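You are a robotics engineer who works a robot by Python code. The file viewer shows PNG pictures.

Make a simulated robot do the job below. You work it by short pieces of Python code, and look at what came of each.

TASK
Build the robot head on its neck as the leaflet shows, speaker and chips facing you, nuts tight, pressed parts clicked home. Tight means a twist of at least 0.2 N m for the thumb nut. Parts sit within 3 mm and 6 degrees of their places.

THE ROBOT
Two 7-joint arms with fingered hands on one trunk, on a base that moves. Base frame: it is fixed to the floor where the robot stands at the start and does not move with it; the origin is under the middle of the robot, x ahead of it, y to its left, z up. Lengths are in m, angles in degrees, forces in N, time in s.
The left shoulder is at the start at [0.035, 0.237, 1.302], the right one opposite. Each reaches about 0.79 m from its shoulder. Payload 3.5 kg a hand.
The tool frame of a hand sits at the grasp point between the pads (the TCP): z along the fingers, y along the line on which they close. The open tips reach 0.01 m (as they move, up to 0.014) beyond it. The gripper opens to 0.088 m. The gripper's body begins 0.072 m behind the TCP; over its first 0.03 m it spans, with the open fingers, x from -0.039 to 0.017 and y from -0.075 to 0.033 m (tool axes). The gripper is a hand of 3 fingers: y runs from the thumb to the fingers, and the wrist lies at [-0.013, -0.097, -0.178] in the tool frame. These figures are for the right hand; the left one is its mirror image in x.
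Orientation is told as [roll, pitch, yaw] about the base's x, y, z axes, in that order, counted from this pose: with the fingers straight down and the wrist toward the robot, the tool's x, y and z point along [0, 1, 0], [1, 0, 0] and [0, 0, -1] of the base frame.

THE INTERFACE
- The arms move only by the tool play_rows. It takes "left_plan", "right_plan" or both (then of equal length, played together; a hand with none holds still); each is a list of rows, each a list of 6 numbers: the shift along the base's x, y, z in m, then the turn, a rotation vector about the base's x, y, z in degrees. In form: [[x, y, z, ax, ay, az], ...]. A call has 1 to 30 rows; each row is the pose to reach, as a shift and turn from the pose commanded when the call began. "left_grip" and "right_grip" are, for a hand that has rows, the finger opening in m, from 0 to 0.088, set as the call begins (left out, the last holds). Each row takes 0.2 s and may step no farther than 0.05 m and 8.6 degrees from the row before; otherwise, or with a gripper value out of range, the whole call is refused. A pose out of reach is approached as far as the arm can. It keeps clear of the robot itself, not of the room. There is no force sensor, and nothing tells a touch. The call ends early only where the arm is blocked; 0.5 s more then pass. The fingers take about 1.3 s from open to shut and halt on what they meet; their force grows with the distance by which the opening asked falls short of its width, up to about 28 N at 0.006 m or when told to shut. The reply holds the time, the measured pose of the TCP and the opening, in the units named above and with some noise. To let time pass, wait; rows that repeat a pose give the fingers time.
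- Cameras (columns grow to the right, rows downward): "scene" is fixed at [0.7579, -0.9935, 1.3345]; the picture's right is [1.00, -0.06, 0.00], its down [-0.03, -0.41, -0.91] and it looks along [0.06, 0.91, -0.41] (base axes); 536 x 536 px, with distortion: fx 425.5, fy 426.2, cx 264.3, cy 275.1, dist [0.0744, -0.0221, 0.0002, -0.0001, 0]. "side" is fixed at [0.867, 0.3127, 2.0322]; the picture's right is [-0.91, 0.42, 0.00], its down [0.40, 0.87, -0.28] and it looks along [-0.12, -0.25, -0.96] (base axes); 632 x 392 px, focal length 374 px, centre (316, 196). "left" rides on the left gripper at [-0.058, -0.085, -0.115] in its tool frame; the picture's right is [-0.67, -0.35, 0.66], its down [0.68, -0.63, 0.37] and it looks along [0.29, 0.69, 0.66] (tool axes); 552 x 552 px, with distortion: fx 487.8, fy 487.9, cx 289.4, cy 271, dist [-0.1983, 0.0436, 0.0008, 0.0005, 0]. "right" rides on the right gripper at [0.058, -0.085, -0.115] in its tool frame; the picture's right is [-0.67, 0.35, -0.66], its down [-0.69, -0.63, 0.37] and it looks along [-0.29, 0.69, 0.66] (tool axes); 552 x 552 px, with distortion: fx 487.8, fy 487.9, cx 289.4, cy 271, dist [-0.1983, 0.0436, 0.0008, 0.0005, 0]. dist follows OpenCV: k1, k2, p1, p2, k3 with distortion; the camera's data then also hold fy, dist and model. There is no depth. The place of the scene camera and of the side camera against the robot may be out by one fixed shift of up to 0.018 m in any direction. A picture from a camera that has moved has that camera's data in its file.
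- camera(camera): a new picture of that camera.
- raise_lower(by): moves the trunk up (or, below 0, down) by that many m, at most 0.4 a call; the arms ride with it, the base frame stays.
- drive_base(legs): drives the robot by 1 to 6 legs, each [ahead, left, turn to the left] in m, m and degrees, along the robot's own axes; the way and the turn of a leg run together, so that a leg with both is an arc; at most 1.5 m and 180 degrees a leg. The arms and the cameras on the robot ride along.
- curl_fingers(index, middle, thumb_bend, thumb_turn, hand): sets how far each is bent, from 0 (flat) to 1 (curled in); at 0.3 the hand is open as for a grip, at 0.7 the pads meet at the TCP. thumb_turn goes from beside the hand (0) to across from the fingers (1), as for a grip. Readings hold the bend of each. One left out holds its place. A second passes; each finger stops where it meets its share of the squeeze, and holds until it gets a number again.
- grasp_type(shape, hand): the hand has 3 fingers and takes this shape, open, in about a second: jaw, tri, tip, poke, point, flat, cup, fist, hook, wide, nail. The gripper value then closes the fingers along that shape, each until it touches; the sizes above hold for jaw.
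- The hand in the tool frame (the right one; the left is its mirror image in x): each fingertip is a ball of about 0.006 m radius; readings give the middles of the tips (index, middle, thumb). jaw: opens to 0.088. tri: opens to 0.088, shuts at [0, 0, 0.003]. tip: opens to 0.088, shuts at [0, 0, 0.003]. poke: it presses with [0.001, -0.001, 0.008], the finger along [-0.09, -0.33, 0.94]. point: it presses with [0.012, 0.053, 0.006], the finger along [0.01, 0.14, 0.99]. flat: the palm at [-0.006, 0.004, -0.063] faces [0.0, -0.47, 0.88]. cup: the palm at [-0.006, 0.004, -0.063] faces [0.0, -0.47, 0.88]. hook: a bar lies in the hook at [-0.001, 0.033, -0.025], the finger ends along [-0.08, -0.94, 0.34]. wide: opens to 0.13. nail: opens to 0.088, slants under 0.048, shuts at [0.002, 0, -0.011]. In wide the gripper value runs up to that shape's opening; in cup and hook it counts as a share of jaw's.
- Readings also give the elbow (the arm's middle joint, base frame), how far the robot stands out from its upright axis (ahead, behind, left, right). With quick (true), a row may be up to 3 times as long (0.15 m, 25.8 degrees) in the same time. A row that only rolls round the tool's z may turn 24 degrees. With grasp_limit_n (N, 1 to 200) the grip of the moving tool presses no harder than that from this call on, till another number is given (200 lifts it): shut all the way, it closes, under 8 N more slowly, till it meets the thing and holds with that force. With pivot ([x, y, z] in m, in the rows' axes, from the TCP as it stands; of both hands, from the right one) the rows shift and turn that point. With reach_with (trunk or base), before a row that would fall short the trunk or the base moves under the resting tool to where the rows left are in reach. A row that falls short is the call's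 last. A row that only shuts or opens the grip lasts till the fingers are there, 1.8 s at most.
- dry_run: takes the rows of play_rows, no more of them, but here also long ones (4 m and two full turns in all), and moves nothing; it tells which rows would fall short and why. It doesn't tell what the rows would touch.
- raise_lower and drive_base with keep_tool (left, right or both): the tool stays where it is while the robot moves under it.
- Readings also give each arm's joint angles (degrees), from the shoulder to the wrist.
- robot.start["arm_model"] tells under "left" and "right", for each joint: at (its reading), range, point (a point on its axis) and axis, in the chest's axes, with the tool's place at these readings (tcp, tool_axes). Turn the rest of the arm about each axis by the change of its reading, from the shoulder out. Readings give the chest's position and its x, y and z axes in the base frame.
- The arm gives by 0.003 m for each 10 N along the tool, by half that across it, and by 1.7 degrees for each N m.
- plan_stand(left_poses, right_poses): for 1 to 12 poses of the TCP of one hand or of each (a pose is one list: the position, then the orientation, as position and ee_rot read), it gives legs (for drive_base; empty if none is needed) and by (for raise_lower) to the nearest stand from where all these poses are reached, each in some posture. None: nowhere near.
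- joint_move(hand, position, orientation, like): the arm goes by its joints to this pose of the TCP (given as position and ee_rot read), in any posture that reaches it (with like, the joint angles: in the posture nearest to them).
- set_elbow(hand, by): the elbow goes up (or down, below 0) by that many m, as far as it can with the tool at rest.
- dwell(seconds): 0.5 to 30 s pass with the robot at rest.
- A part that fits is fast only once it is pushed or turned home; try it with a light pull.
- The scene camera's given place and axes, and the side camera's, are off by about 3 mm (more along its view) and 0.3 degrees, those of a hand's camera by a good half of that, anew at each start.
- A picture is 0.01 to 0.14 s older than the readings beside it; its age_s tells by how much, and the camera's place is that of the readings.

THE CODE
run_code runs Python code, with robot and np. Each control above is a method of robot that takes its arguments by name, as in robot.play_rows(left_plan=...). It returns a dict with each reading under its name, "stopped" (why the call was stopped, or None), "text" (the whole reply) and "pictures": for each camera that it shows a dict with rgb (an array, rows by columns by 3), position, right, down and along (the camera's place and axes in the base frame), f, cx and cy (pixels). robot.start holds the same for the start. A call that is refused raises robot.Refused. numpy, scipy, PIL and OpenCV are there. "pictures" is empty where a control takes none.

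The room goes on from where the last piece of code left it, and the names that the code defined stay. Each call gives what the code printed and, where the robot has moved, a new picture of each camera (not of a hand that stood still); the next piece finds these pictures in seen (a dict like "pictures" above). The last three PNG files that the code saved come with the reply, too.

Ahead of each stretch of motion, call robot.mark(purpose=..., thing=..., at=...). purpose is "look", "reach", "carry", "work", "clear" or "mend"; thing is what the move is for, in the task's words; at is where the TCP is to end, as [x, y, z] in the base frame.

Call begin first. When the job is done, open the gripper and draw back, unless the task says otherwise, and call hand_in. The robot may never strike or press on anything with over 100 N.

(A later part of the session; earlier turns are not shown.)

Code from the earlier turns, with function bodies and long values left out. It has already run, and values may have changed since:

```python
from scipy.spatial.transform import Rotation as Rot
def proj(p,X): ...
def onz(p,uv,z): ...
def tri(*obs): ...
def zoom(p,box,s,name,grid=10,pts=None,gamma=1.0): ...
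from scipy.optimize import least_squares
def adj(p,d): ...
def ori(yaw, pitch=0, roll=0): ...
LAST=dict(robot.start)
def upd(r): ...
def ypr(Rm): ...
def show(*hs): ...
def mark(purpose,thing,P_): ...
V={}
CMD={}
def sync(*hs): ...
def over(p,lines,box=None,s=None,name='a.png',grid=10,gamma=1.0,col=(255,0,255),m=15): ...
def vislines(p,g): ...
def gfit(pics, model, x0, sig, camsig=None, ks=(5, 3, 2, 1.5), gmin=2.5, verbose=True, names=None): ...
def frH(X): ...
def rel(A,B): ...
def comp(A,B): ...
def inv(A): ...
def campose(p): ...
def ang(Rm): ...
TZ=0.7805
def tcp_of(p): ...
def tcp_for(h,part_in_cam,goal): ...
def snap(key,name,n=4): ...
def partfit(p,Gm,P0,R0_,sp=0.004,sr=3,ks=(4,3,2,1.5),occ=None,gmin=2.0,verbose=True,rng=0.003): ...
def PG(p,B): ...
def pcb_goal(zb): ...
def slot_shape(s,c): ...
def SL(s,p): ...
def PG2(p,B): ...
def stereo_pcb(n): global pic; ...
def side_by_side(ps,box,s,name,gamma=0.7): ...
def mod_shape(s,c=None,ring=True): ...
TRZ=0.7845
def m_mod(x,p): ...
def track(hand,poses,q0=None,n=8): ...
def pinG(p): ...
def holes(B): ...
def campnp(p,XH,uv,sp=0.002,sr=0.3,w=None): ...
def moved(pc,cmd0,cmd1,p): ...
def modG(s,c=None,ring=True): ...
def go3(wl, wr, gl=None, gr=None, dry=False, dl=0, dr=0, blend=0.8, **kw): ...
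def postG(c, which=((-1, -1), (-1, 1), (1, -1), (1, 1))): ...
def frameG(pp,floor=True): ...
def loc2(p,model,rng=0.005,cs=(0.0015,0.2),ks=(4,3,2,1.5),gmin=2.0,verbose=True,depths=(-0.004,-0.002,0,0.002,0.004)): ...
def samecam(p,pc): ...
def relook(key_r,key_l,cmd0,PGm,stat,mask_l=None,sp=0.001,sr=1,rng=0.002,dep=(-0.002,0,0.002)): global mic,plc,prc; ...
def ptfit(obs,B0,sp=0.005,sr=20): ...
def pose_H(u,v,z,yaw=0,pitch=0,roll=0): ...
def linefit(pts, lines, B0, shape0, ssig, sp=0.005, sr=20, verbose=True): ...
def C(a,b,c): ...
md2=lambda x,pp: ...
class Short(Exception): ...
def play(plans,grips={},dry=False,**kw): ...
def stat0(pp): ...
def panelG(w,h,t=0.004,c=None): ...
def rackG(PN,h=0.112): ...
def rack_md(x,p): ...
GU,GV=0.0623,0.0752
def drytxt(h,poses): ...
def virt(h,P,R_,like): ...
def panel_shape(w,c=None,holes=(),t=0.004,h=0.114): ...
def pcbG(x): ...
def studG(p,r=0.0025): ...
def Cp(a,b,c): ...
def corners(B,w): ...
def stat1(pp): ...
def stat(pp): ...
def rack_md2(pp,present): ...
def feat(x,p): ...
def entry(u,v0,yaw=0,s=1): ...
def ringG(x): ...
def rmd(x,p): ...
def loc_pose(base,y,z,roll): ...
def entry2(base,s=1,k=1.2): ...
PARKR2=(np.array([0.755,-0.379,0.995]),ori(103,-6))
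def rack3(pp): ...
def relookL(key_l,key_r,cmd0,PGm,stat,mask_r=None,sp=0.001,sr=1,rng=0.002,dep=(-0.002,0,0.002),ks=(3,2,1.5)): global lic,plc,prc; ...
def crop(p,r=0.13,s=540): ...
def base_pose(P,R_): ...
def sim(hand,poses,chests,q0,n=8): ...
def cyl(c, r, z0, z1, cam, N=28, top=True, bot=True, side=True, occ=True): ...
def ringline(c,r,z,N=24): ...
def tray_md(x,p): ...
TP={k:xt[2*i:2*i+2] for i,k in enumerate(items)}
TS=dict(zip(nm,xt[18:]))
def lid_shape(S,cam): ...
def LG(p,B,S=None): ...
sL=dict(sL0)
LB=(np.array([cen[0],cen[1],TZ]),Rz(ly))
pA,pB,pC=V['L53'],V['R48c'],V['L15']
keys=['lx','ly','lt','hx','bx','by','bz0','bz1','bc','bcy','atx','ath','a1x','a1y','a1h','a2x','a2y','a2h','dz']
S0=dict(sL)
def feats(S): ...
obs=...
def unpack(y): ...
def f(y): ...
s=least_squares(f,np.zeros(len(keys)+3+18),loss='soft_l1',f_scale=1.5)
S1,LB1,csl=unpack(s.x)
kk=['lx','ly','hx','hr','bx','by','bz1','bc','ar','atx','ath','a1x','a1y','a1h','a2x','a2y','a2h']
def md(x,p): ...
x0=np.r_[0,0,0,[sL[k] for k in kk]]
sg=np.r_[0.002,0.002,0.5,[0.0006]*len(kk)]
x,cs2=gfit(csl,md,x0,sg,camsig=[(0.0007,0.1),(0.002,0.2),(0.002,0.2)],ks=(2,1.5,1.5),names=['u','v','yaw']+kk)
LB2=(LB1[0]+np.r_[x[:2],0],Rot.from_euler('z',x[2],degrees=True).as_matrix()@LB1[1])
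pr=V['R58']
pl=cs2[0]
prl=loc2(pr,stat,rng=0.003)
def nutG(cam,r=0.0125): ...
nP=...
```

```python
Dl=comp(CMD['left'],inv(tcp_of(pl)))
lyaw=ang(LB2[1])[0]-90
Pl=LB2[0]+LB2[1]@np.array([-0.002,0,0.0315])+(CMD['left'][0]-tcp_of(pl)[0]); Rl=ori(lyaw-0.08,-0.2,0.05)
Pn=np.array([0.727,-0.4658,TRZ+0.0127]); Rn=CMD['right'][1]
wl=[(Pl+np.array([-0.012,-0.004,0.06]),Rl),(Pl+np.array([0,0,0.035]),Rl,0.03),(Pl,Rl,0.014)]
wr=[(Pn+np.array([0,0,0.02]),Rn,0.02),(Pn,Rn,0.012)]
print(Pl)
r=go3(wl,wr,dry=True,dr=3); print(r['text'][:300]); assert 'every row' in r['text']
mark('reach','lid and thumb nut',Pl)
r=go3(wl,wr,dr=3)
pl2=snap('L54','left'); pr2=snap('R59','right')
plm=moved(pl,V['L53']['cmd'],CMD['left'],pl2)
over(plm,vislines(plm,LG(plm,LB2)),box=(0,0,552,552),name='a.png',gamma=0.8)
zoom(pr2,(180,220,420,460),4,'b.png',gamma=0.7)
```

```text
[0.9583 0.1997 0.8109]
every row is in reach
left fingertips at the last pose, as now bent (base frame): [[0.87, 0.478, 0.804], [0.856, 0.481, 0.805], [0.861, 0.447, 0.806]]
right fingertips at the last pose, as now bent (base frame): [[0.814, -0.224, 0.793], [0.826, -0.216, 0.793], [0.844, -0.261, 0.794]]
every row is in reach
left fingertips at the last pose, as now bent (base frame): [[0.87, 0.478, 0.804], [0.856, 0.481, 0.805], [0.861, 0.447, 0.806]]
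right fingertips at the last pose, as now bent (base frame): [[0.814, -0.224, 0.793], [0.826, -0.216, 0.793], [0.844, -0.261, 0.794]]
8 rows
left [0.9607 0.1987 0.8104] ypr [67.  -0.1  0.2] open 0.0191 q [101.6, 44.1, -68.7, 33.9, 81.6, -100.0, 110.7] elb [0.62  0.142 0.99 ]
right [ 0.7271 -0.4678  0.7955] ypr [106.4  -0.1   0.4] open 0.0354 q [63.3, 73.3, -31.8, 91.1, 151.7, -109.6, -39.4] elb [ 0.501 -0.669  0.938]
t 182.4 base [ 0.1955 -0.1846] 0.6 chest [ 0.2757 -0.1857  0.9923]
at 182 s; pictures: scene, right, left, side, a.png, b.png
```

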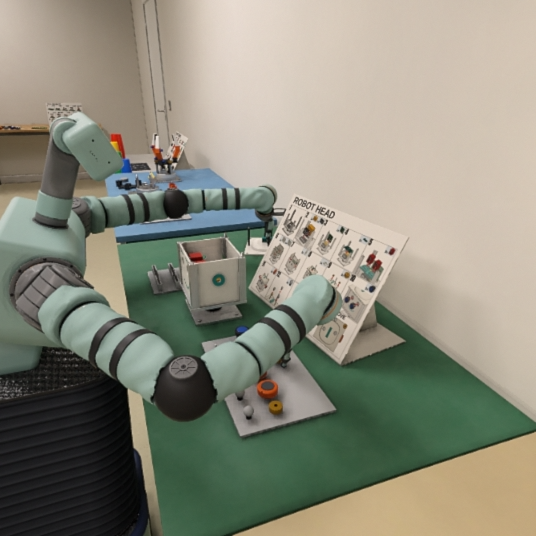

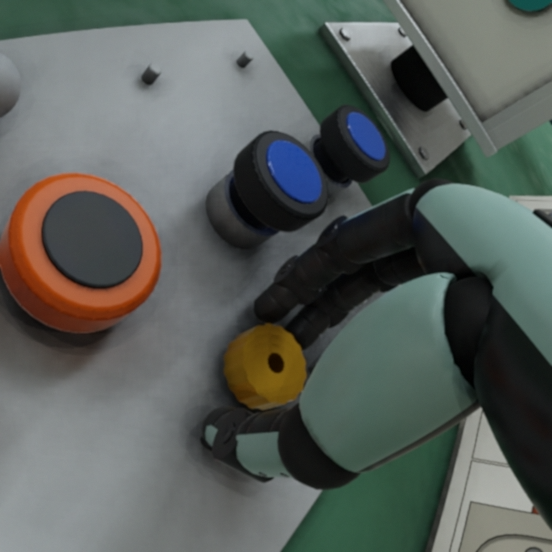

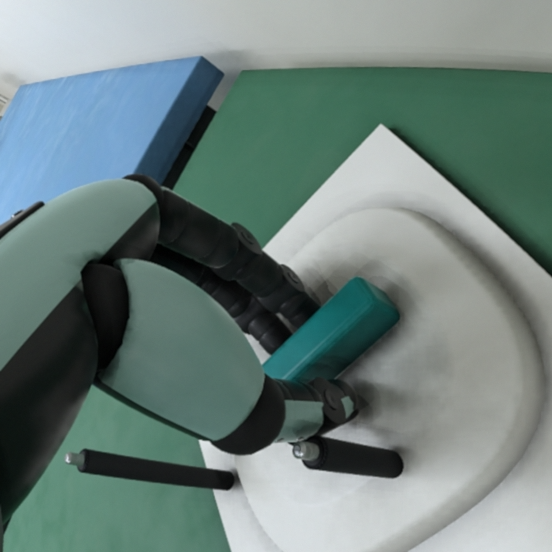

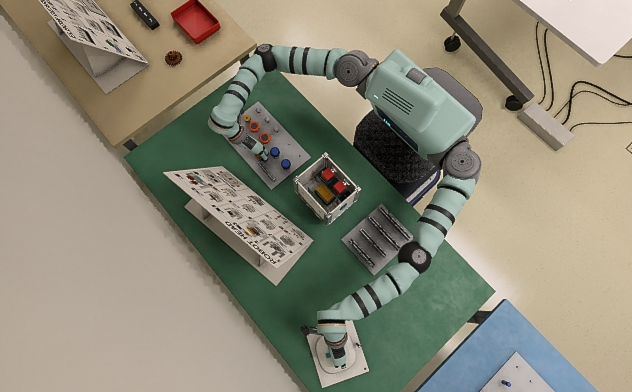

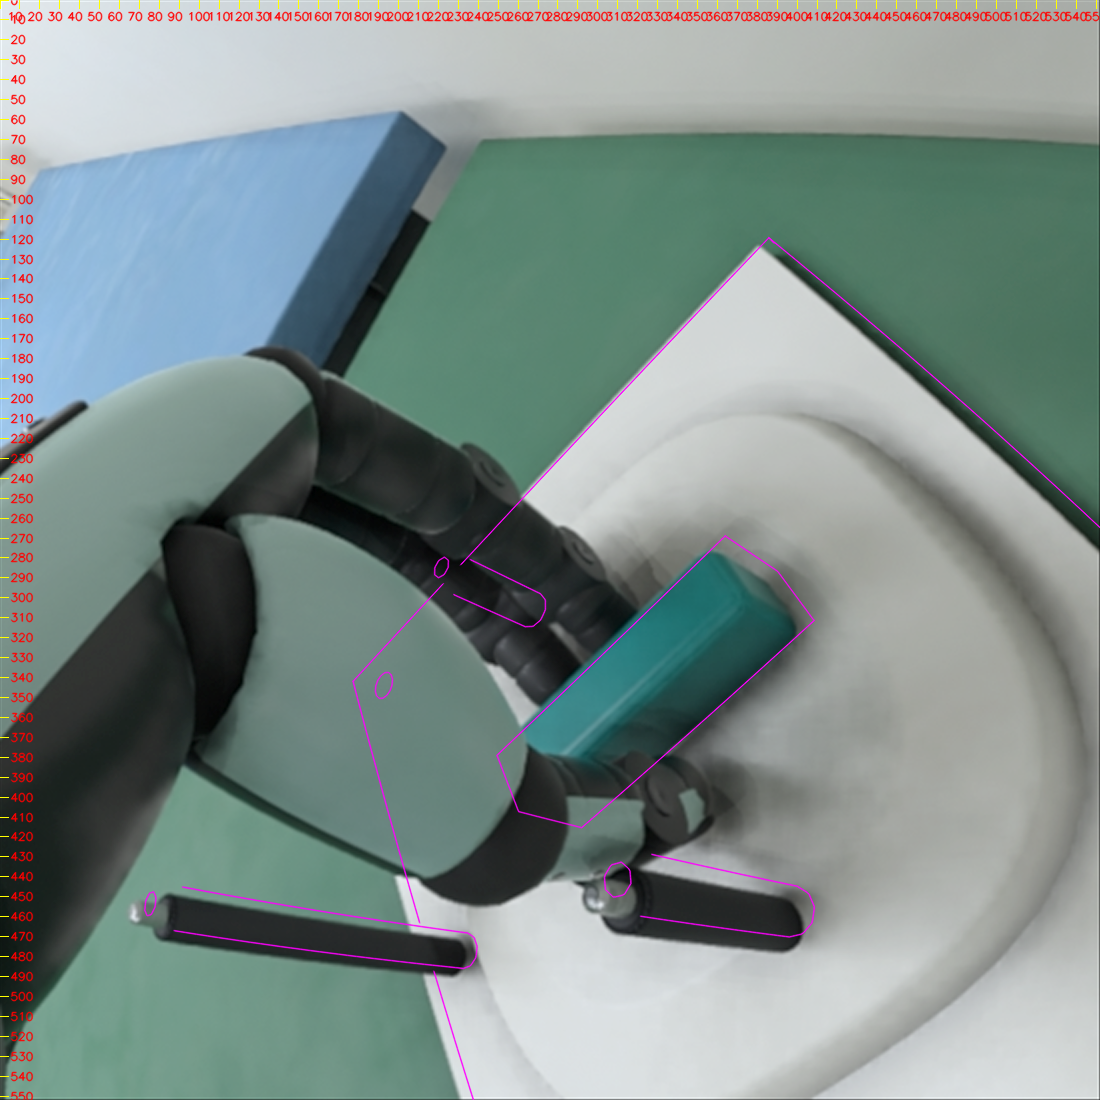

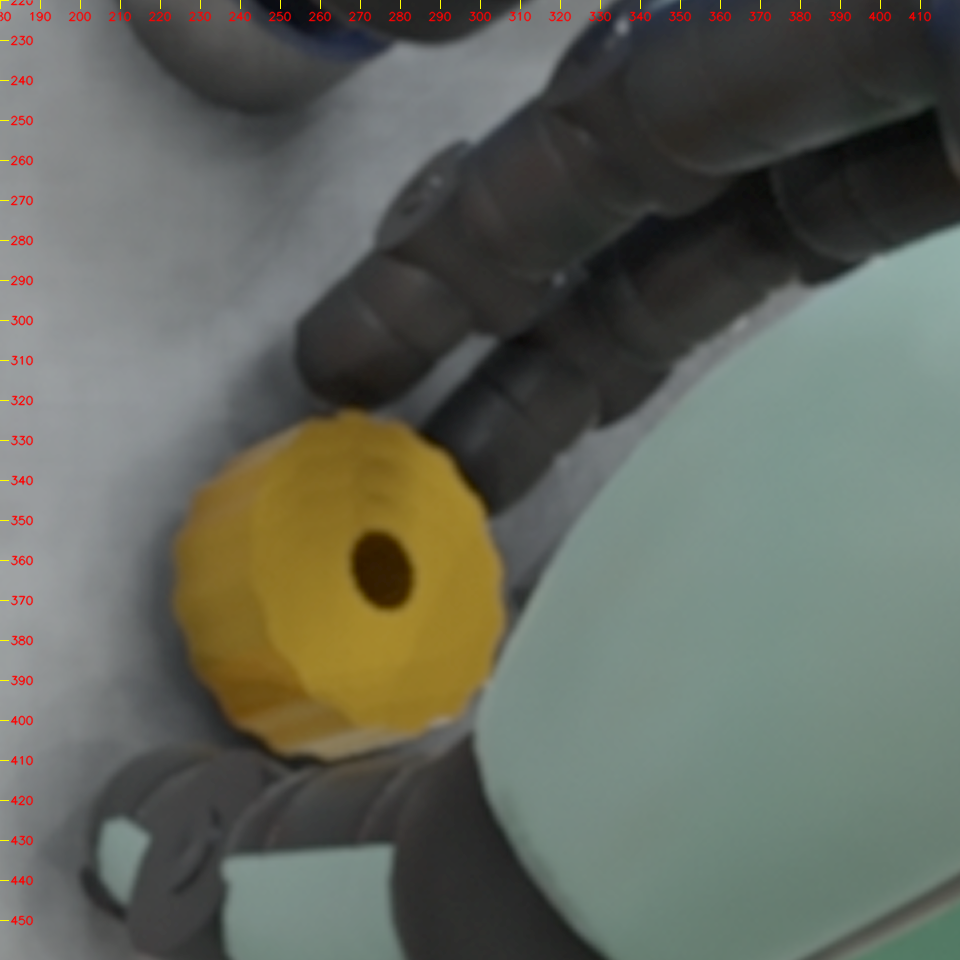

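```python
def lidc(cam): return lid_shape(sL,cam)
lP,lR=partfit(pl2,lidc,*LB2,sp=0.003,sr=0.5,rng=0.005)
T_=tcp_of(pl2); print('lid in tool',rel(T_,(lP,lR))[0]*1000,ang(lR),ypr(T_[1]))
print('handle centre in tool',rel(T_,(lP+lR@np.array([sL['bc'],0,0.0274]),lR))[0]*1000)
c0=onz(pr2,[(275.5,362.5)],TRZ+0.014)[0]; print(c0)
nP,nR=partfit(pr2,nutG,np.r_[c0[:2],TRZ],np.eye(3),sp=0.002,sr=0.01,rng=0)
T_=tcp_of(pr2); print('nut in tool',rel(T_,(nP,nR))[0]*1000, rel(T_,(c0,nR))[0]*1000)
print(LAST['left_fingertips'],LAST['right_fingertips'])
over(pl2,vislines(pl2,LG(pl2,(lP,lR))),box=(0,0,552,552),name='a.png',gamma=0.8)
over(pr2,vislines(pr2,nutG(pr2['position']-nP).tf(nP,nR)),box=(200,300,330,430),name='b.png',gamma=0.8)
```

```text
fit [-0.0003 -0.0001  0.0006  0.4802  0.1051  0.1352] sd [0.     0.0001 0.0001 0.0966 0.0645 0.0437]
[(69, 0.16)]
lid in tool [ 4.7272 -0.2748 30.9023] [157.07  -0.28  -0.4 ] [67.0166 -0.1193  0.1029]
handle centre in tool [-3.847  -0.4016  3.5296]
[ 0.7287 -0.4673  0.7985]
fit [-0.0005 -0.0011  0.0014  0.      0.0002 -0.    ] sd [0.0001 0.0004 0.0005 0.01   0.01   0.01  ]
[(38, 0.37)]
nut in tool [-0.539   1.1377  9.5794] [-1.1898  2.0853 -2.9837]
[[-0.0047, 0.0153, 0.0033], [0.0089, 0.015, 0.0037], [-0.0004, -0.0169, 0.0018]] [[0.0053, 0.0237, 0.0032], [-0.0093, 0.0234, 0.0027], [0.0005, -0.024, 0.0022]]
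at 182 s; pictures: a.png, b.png
```

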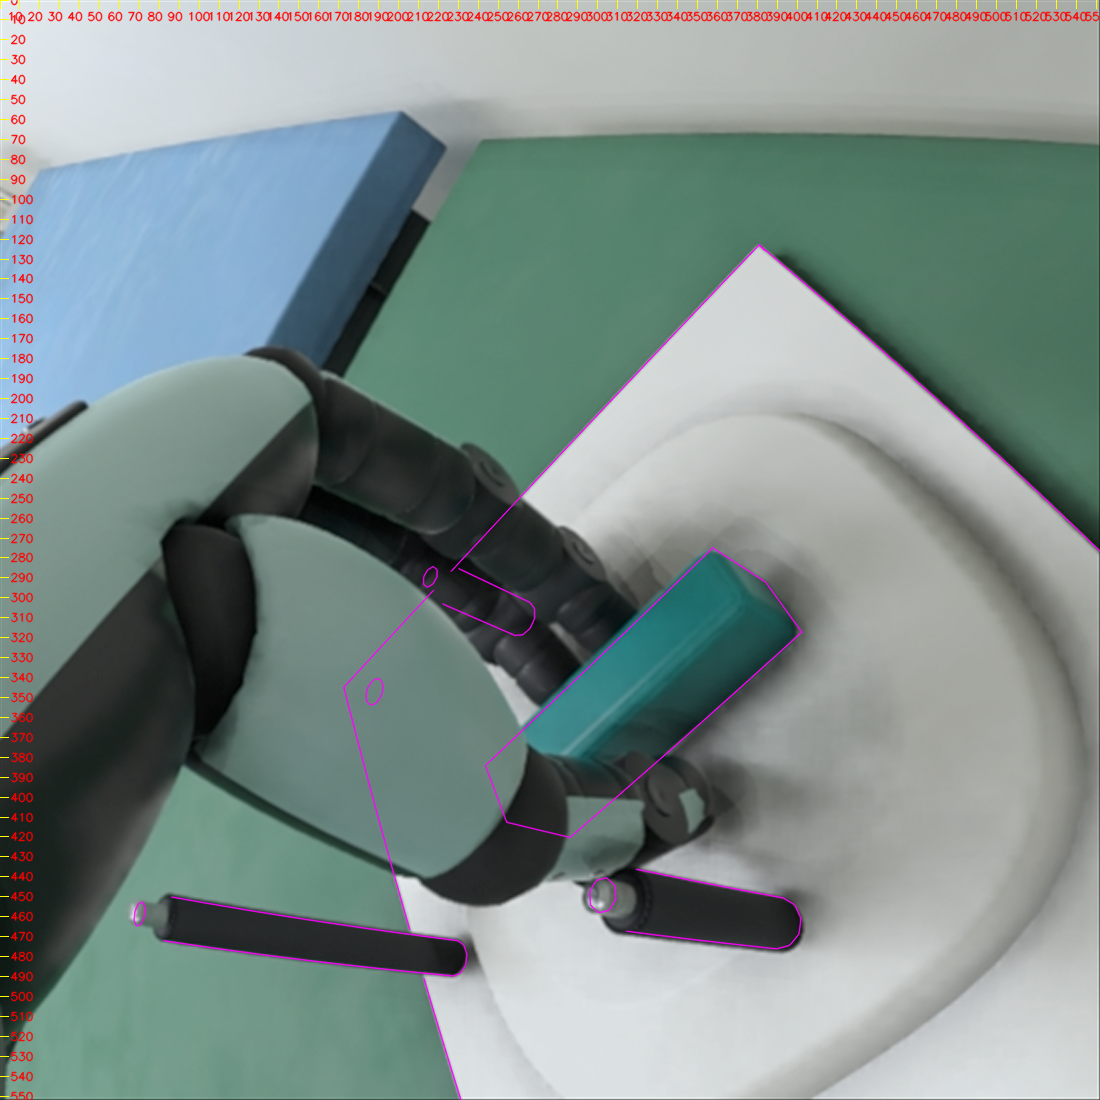

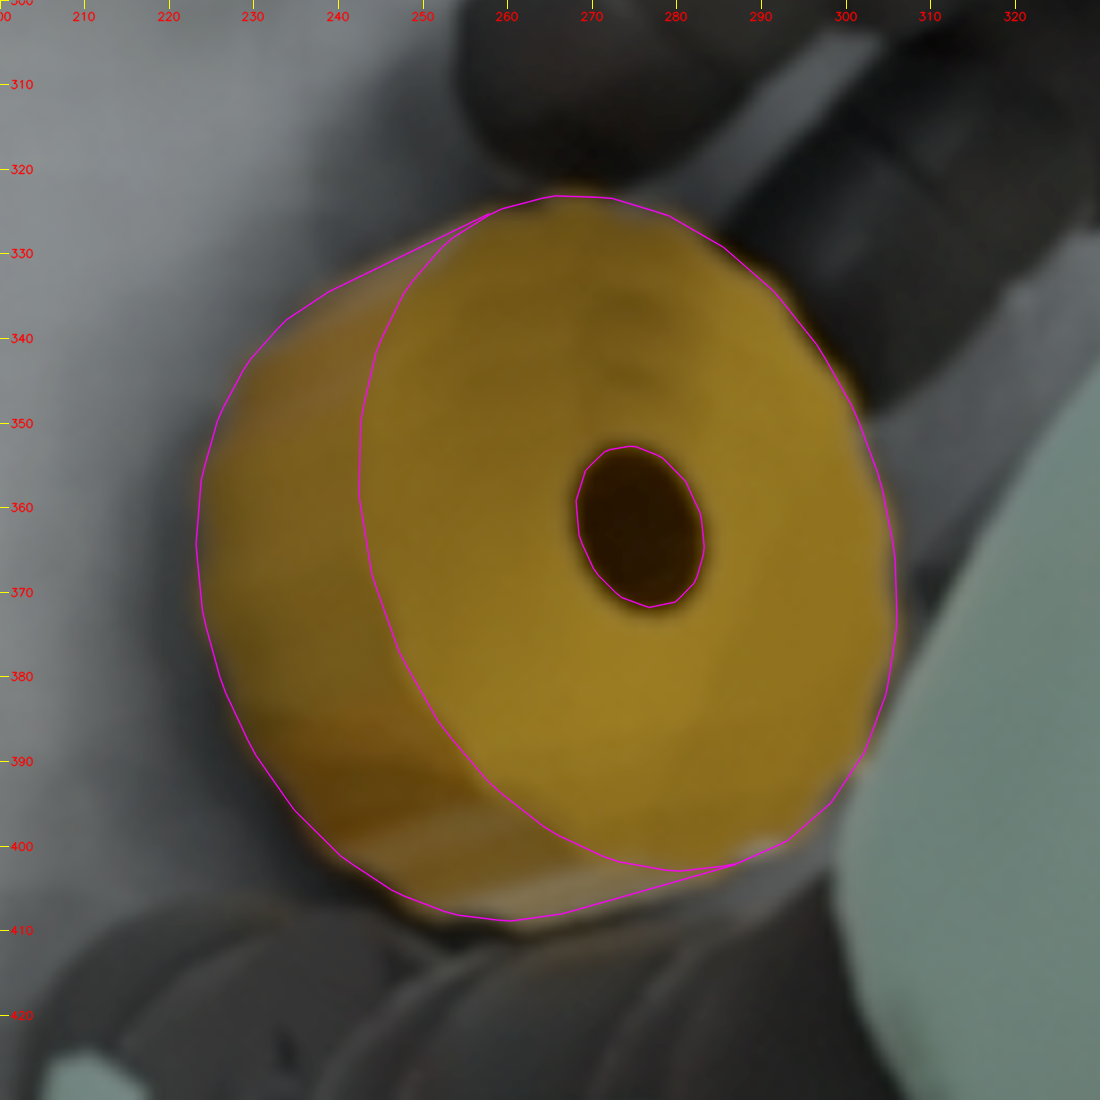

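```python
r=play({'left':[CMD['left']]*2,'right':[CMD['right']]*2},{'left':0.0,'right':0.0}); show()
pl3=snap('L55','left'); pr3=snap('R60','right')
print(LAST['left_fingertips'],LAST['right_fingertips'])
lP,lR=partfit(pl3,lidc,lP,lR,sp=0.003,sr=1.5,rng=0.003)
T_=tcp_of(pl3); lid_t=rel(T_,(lP,lR)); print('lid in tool',lid_t[0]*1000,ang(lR),ypr(T_[1]))
nP,nR=partfit(pr3,nutG,nP,nR,sp=0.002,sr=3,rng=0.003)
T_=tcp_of(pr3); nut_t=rel(T_,(nP,nR)); print('nut in tool',nut_t[0]*1000,ang(nR))
over(pl3,vislines(pl3,LG(pl3,(lP,lR))),box=(0,0,552,552),name='a.png',gamma=0.8)
over(pr3,vislines(pr3,nutG((pr3['position']-nP)@nR).tf(nP,nR)),box=(200,290,350,440),name='b.png',gamma=0.8)
```

```text
left [0.9604 0.1976 0.81  ] ypr [66.8 -0.1  0.2] open 0.007 q [101.6, 44.1, -68.8, 34.0, 81.6, -99.9, 110.7] elb [0.617 0.142 0.988]
right [ 0.7283 -0.467   0.7946] ypr [106.4  -0.1   0.4] open 0.0184 q [63.4, 73.2, -31.8, 91.0, 151.7, -109.6, -39.3] elb [ 0.504 -0.664  0.936]
t 183.9 base [ 0.1955 -0.1847] 0.6 chest [ 0.2757 -0.1858  0.9921]
[[-0.0044, 0.0103, 0.0035], [0.0096, 0.0097, 0.003], [0.0, -0.0107, 0.0016]] [[0.0031, 0.0114, 0.0021], [-0.0097, 0.0134, 0.0029], [0.0006, -0.0152, 0.0018]]
fit [-0.0002  0.0007 -0.0006  0.0358  0.0109  0.0519] sd [0.     0.0001 0.0001 0.0994 0.0647 0.0428]
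[(66, 0.18)]
lid in tool [ 5.0487 -0.4439 30.3314] [157.12  -0.31  -0.43] [66.9573 -0.0907  0.0665]
fit [-0.0001  0.0005 -0.0013  0.1975  1.3638 -0.004 ] sd [0.0002 0.0008 0.0009 1.3455 0.9261 2.9998]
[(15, 0.21)]
nut in tool [-3.1536  0.3898  9.7163] [-0.    1.36  0.2 ]
at 184 s; pictures: scene, right, left, side, a.png, b.png
```

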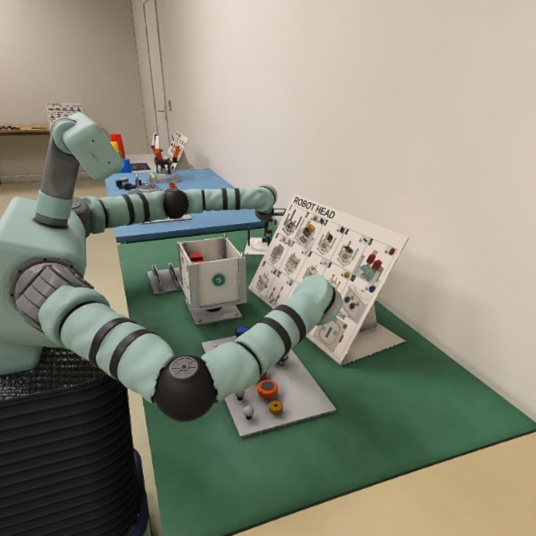

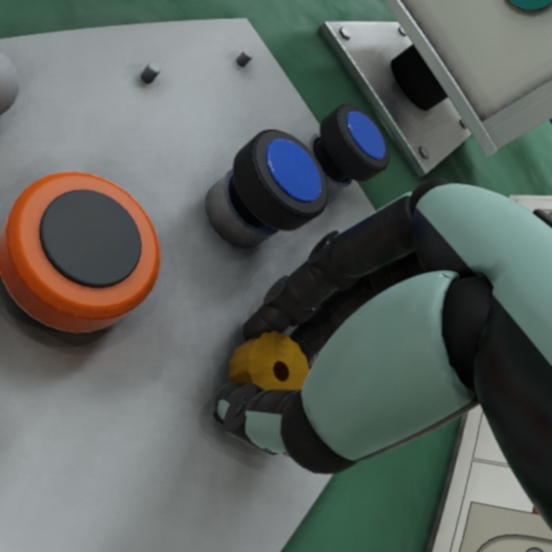

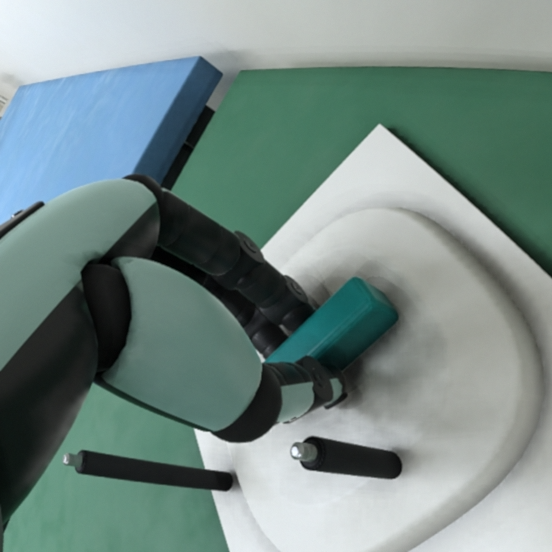

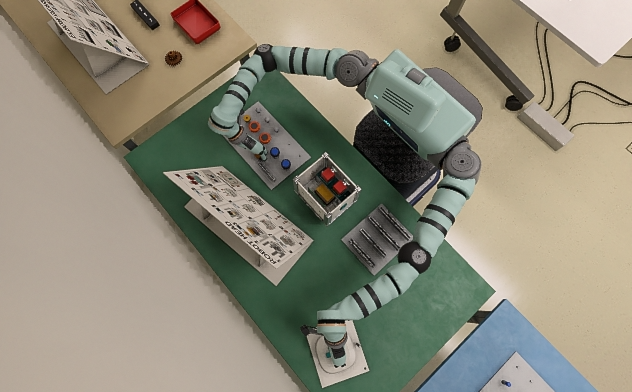

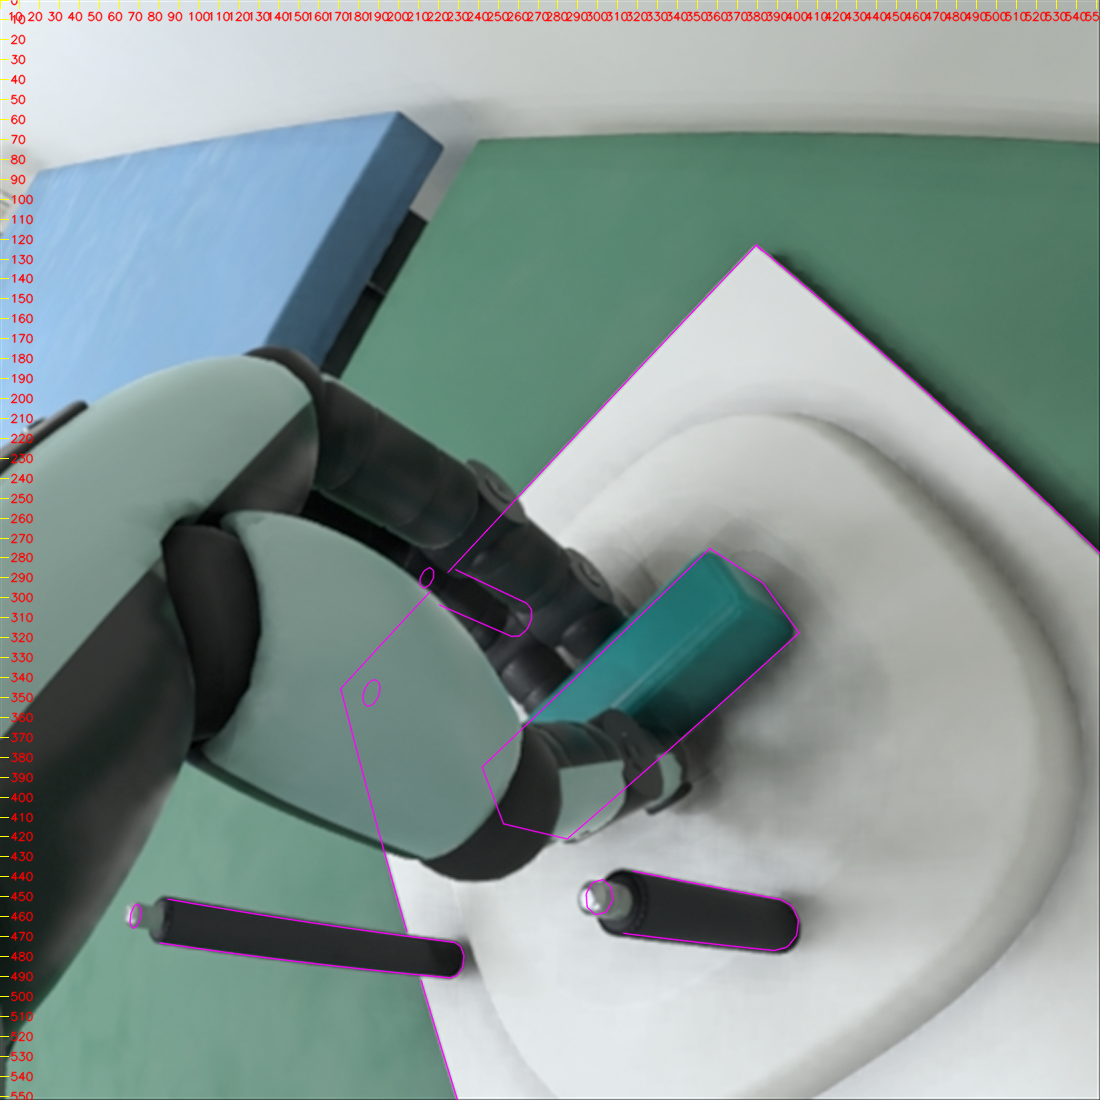

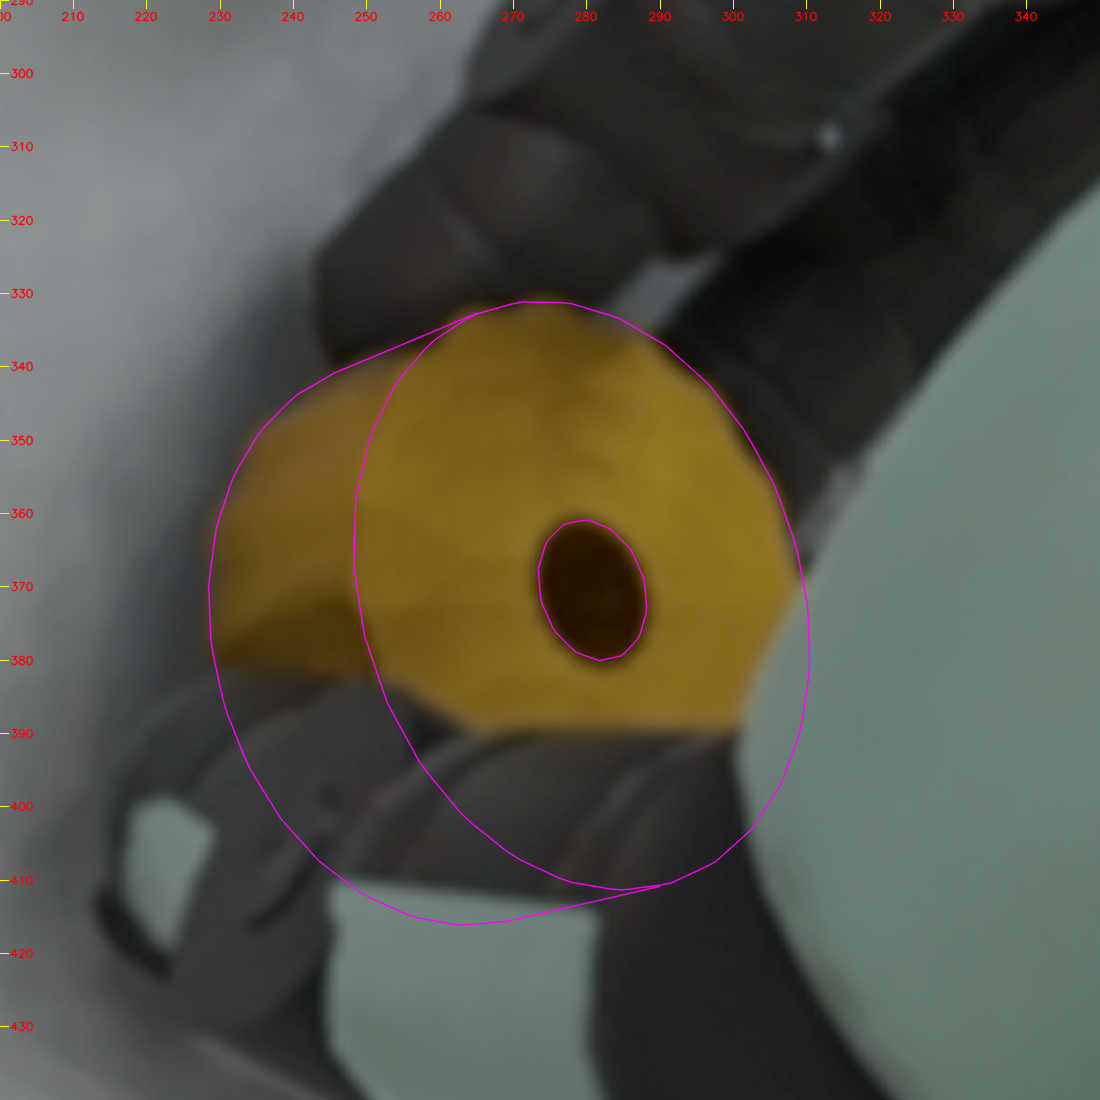

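```python
Pl0,Rl0=CMD['left']; Pr0,Rr0=CMD['right']
wl=[(Pl0+np.array([0,0,0.02]),Rl0,0.012),(Pl0+np.array([-0.11,-0.02,0.04]),ori(50),0.03)]
wr=[(Pr0+np.array([0,0,0.016]),Rr0,0.008),(Pr0+np.array([0,0,0.04]),Rr0,0.02)]
r=go3(wl,wr,dry=True); assert 'every row' in r['text']
mark('carry','lid and thumb nut',frH(np.array([0,0,0.16])))
r=go3(wl,wr)
r=upd(robot.raise_lower(by=0.16)); print(r['stopped']); show(); sync('left','right')
pl4=snap('L56','left'); pr4=snap('R61','right')
T_=tcp_of(pl4); lP,lR=partfit(pl4,lidc,*comp(T_,lid_t),sp=0.003,sr=2,rng=0.003)
lid_t2=rel(T_,(lP,lR)); print('lid in tool',lid_t2[0]*1000,ang(lR),ypr(T_[1]), ang(lid_t[1].T@lid_t2[1]))
over(pl4,vislines(pl4,LG(pl4,(lP,lR))),box=(0,0,552,552),name='a.png',gamma=0.8)
```

```text
every row is in reach
left fingertips at the last pose, as now bent (base frame): [[0.771, 0.421, 0.845], [0.758, 0.427, 0.845], [0.759, 0.404, 0.846]]
right fingertips at the last pose, as now bent (base frame): [[0.822, -0.233, 0.834], [0.833, -0.223, 0.833], [0.838, -0.254, 0.834]]
7 rows
left [0.8502 0.1817 0.8482] ypr [50.   0.  -0.2] open 0.007 q [94.0, 74.5, -65.5, 92.4, 93.1, -110.0, 124.2] elb [0.534 0.274 1.022]
right [ 0.7281 -0.4656  0.837 ] ypr [106.4   0.    0.4] open 0.0 q [68.3, 75.4, -32.9, 90.8, 156.8, -112.9, -35.3] elb [ 0.504 -0.668  0.956]
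t 185.7 base [ 0.1955 -0.1847] 0.6 chest [ 0.2739 -0.184   0.9947]
None
left [0.8508 0.1804 1.0056] ypr [50.1  0.7  0.2] open 0.007 q [78.7, 55.0, -57.6, 68.2, 81.8, -105.9, 110.3] elb [0.508 0.223 1.164]
right [ 0.7296 -0.4646  0.9942] ypr [106.5  -0.2   0. ] open 0.0 q [66.6, 59.5, -41.4, 68.4, 153.4, -119.2, -41.6] elb [ 0.487 -0.622  1.136]
t 188.2 base [ 0.1955 -0.1846] 0.6 chest [ 0.2072 -0.1863  1.1673]
fit [-0.0001  0.     -0.0004 -0.7305  0.1816  1.5125] sd [0.     0.0001 0.0001 0.1262 0.0529 0.0453]
[(67, 0.27)]
lid in tool [ 4.648  -0.7018 31.0871] [141.8   -0.02   0.99] [50.128   0.6483  0.0982] [1.51 0.33 0.69]
at 188 s; pictures: scene, right, left, side, a.png
```

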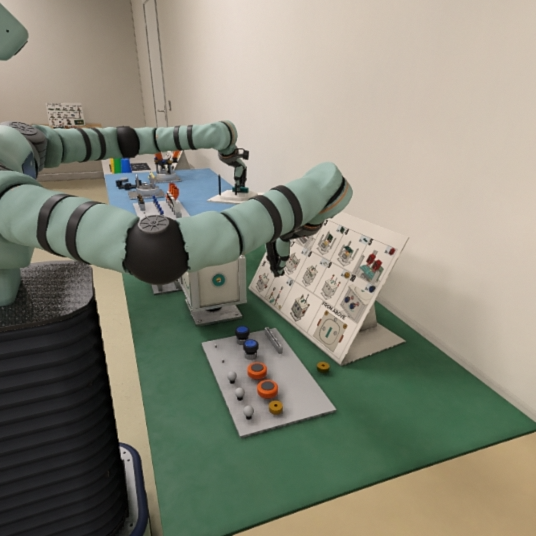

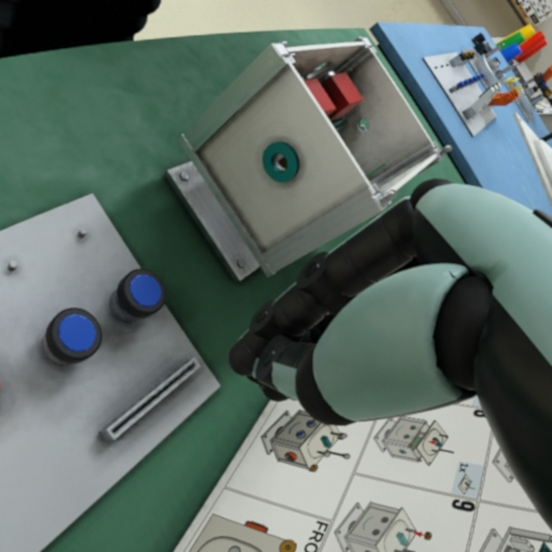

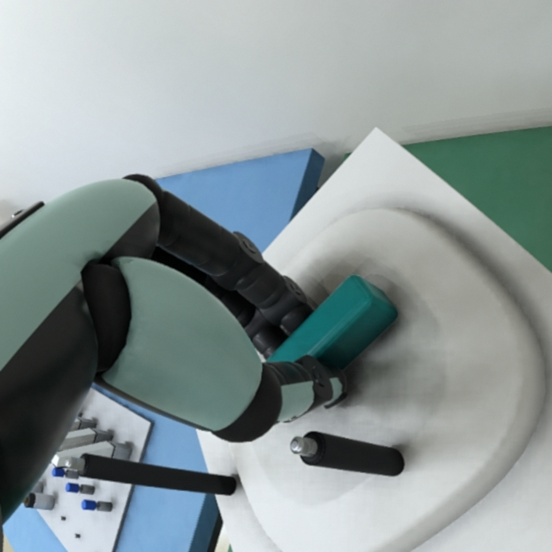

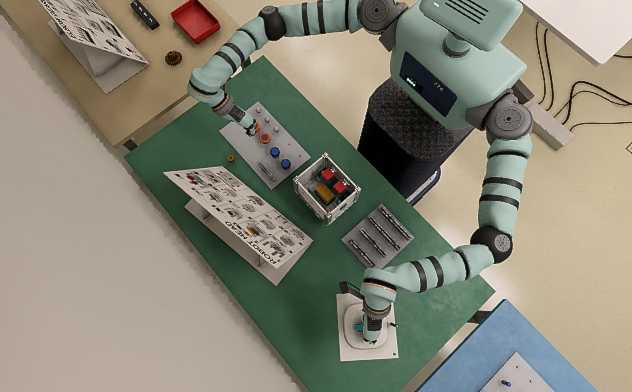

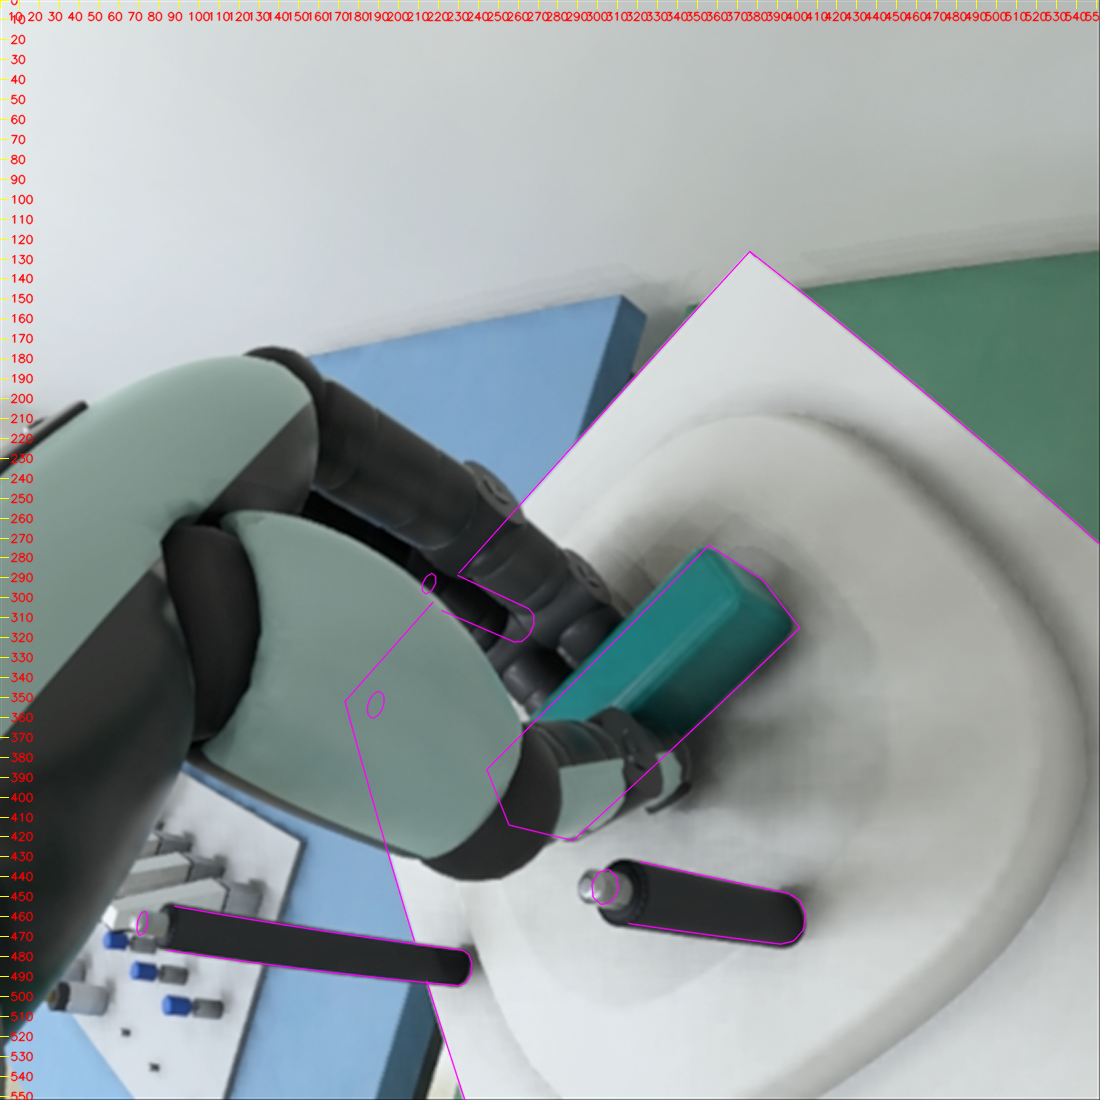

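```python
ps=snap('S60','scene',8); pd=snap('D60','side',8)
zoom(ps,(250,340,350,430),11,'a.png',gamma=0.8)
zoom(pd,(210,130,270,180),16,'b.png',gamma=0.8)
print(onz(ps,[(323.5,366)],TZ+0.014),onz(pd,[(231,158)],TZ+0.014))
print(tri((ps,(323.5,366)),(pd,(231,158))))
```

```text
[[ 0.8107 -0.5276  0.7945]] [[ 0.8123 -0.517   0.7945]]
(array([ 0.8132, -0.5203,  0.7887]), [[-0.7, 0.0], [-0.4, 0.1]])
at 188 s; pictures: a.png, b.png
```

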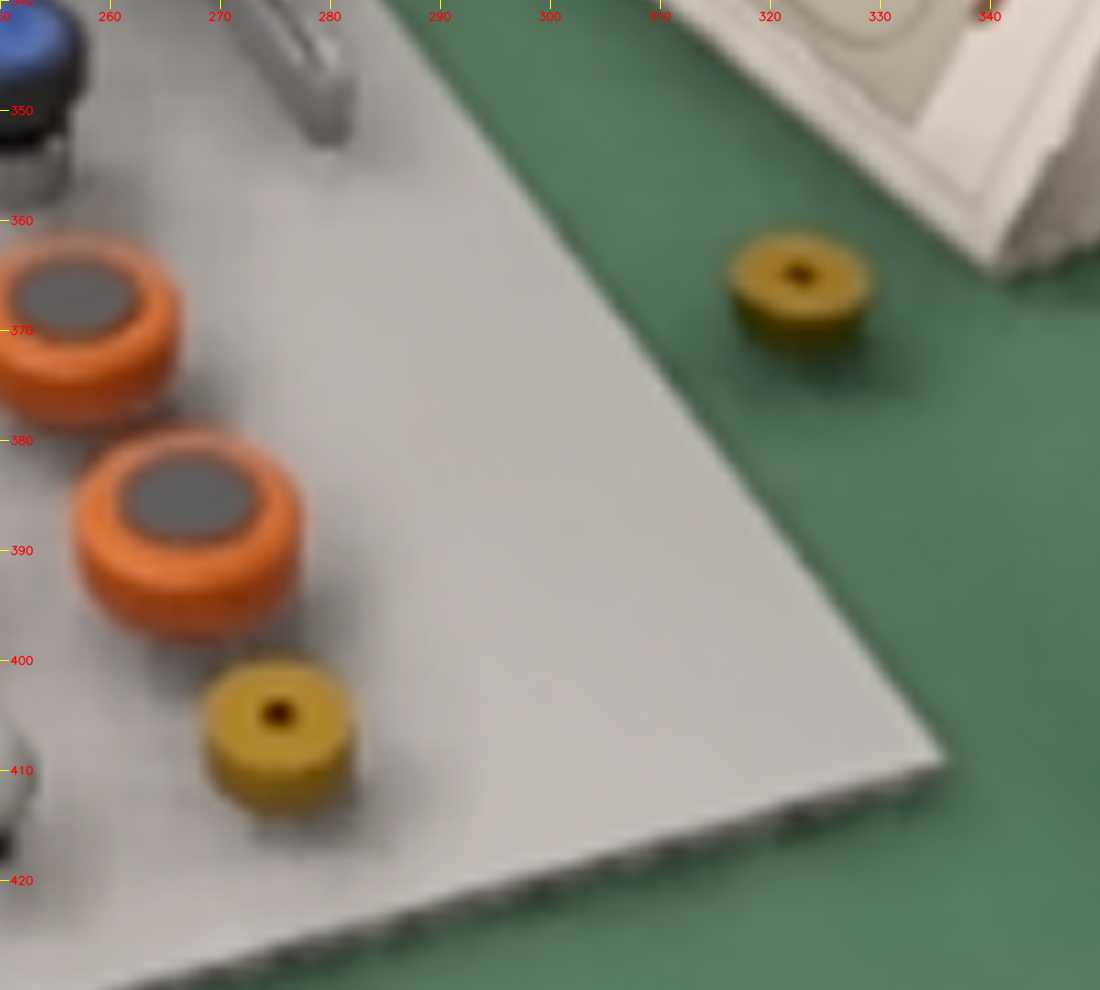

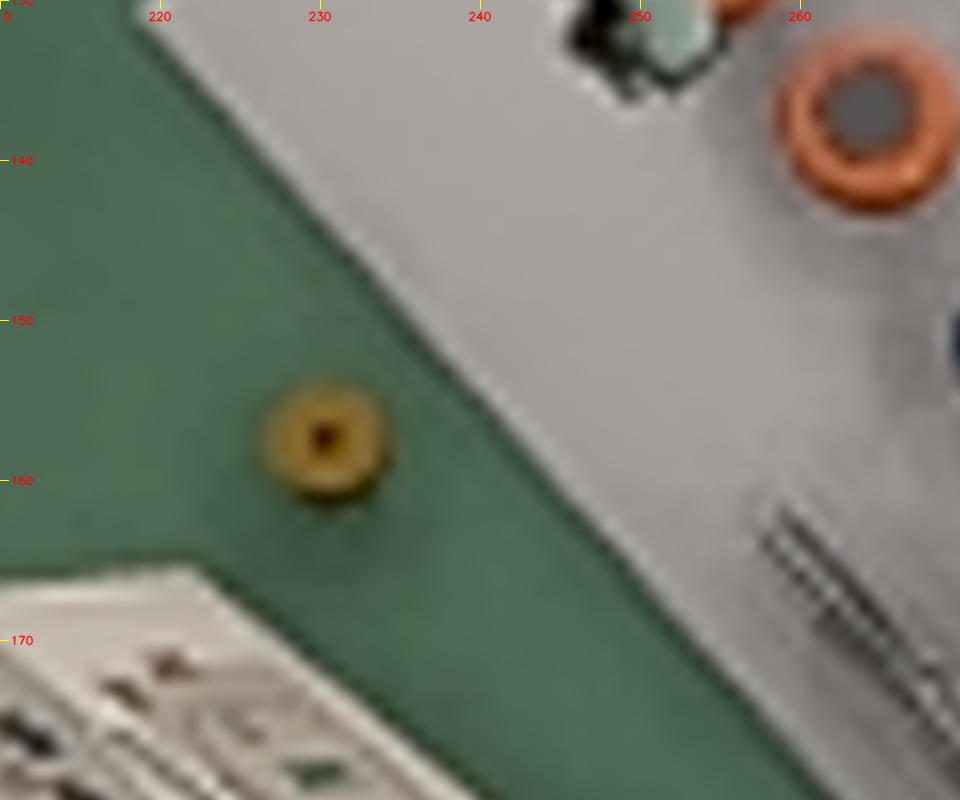

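```python
lic=rel(campose(pl4),(lP,lR))
def lidH(du=0,dv=0,z=0.114,yaw=0,pitch=0,roll=0): return pose_H(GU-sL['hx']+du,dv,z,yaw,pitch,roll)
goal=lidH(0,0.09,0.138); Tl=tcp_for('left',lic,goal); print(Tl[0],ypr(Tl[1]))
vl=virt('left',*Tl,pl4); 
over(vl,vislines(vl,stat(vl)+LG(vl,goal)),box=(0,0,552,552),name='a.png')
for k,(Pv,Rv) in enumerate([PARKR2,(np.array([0.745,-0.36,0.985]),ori(103,-2))]):
    vr=virt('right',Pv,Rv,pr4)
    over(vr,vislines(vr,stat(vr)+LG(vr,lidH(0,0,0.128))),box=(0,0,552,552),name='bc'[k]+'.png')
```

```text
[ 0.6467 -0.1     1.0066] [-91.3835  -0.3435   0.103 ]
at 188 s; pictures: a.png, b.png, c.png
```

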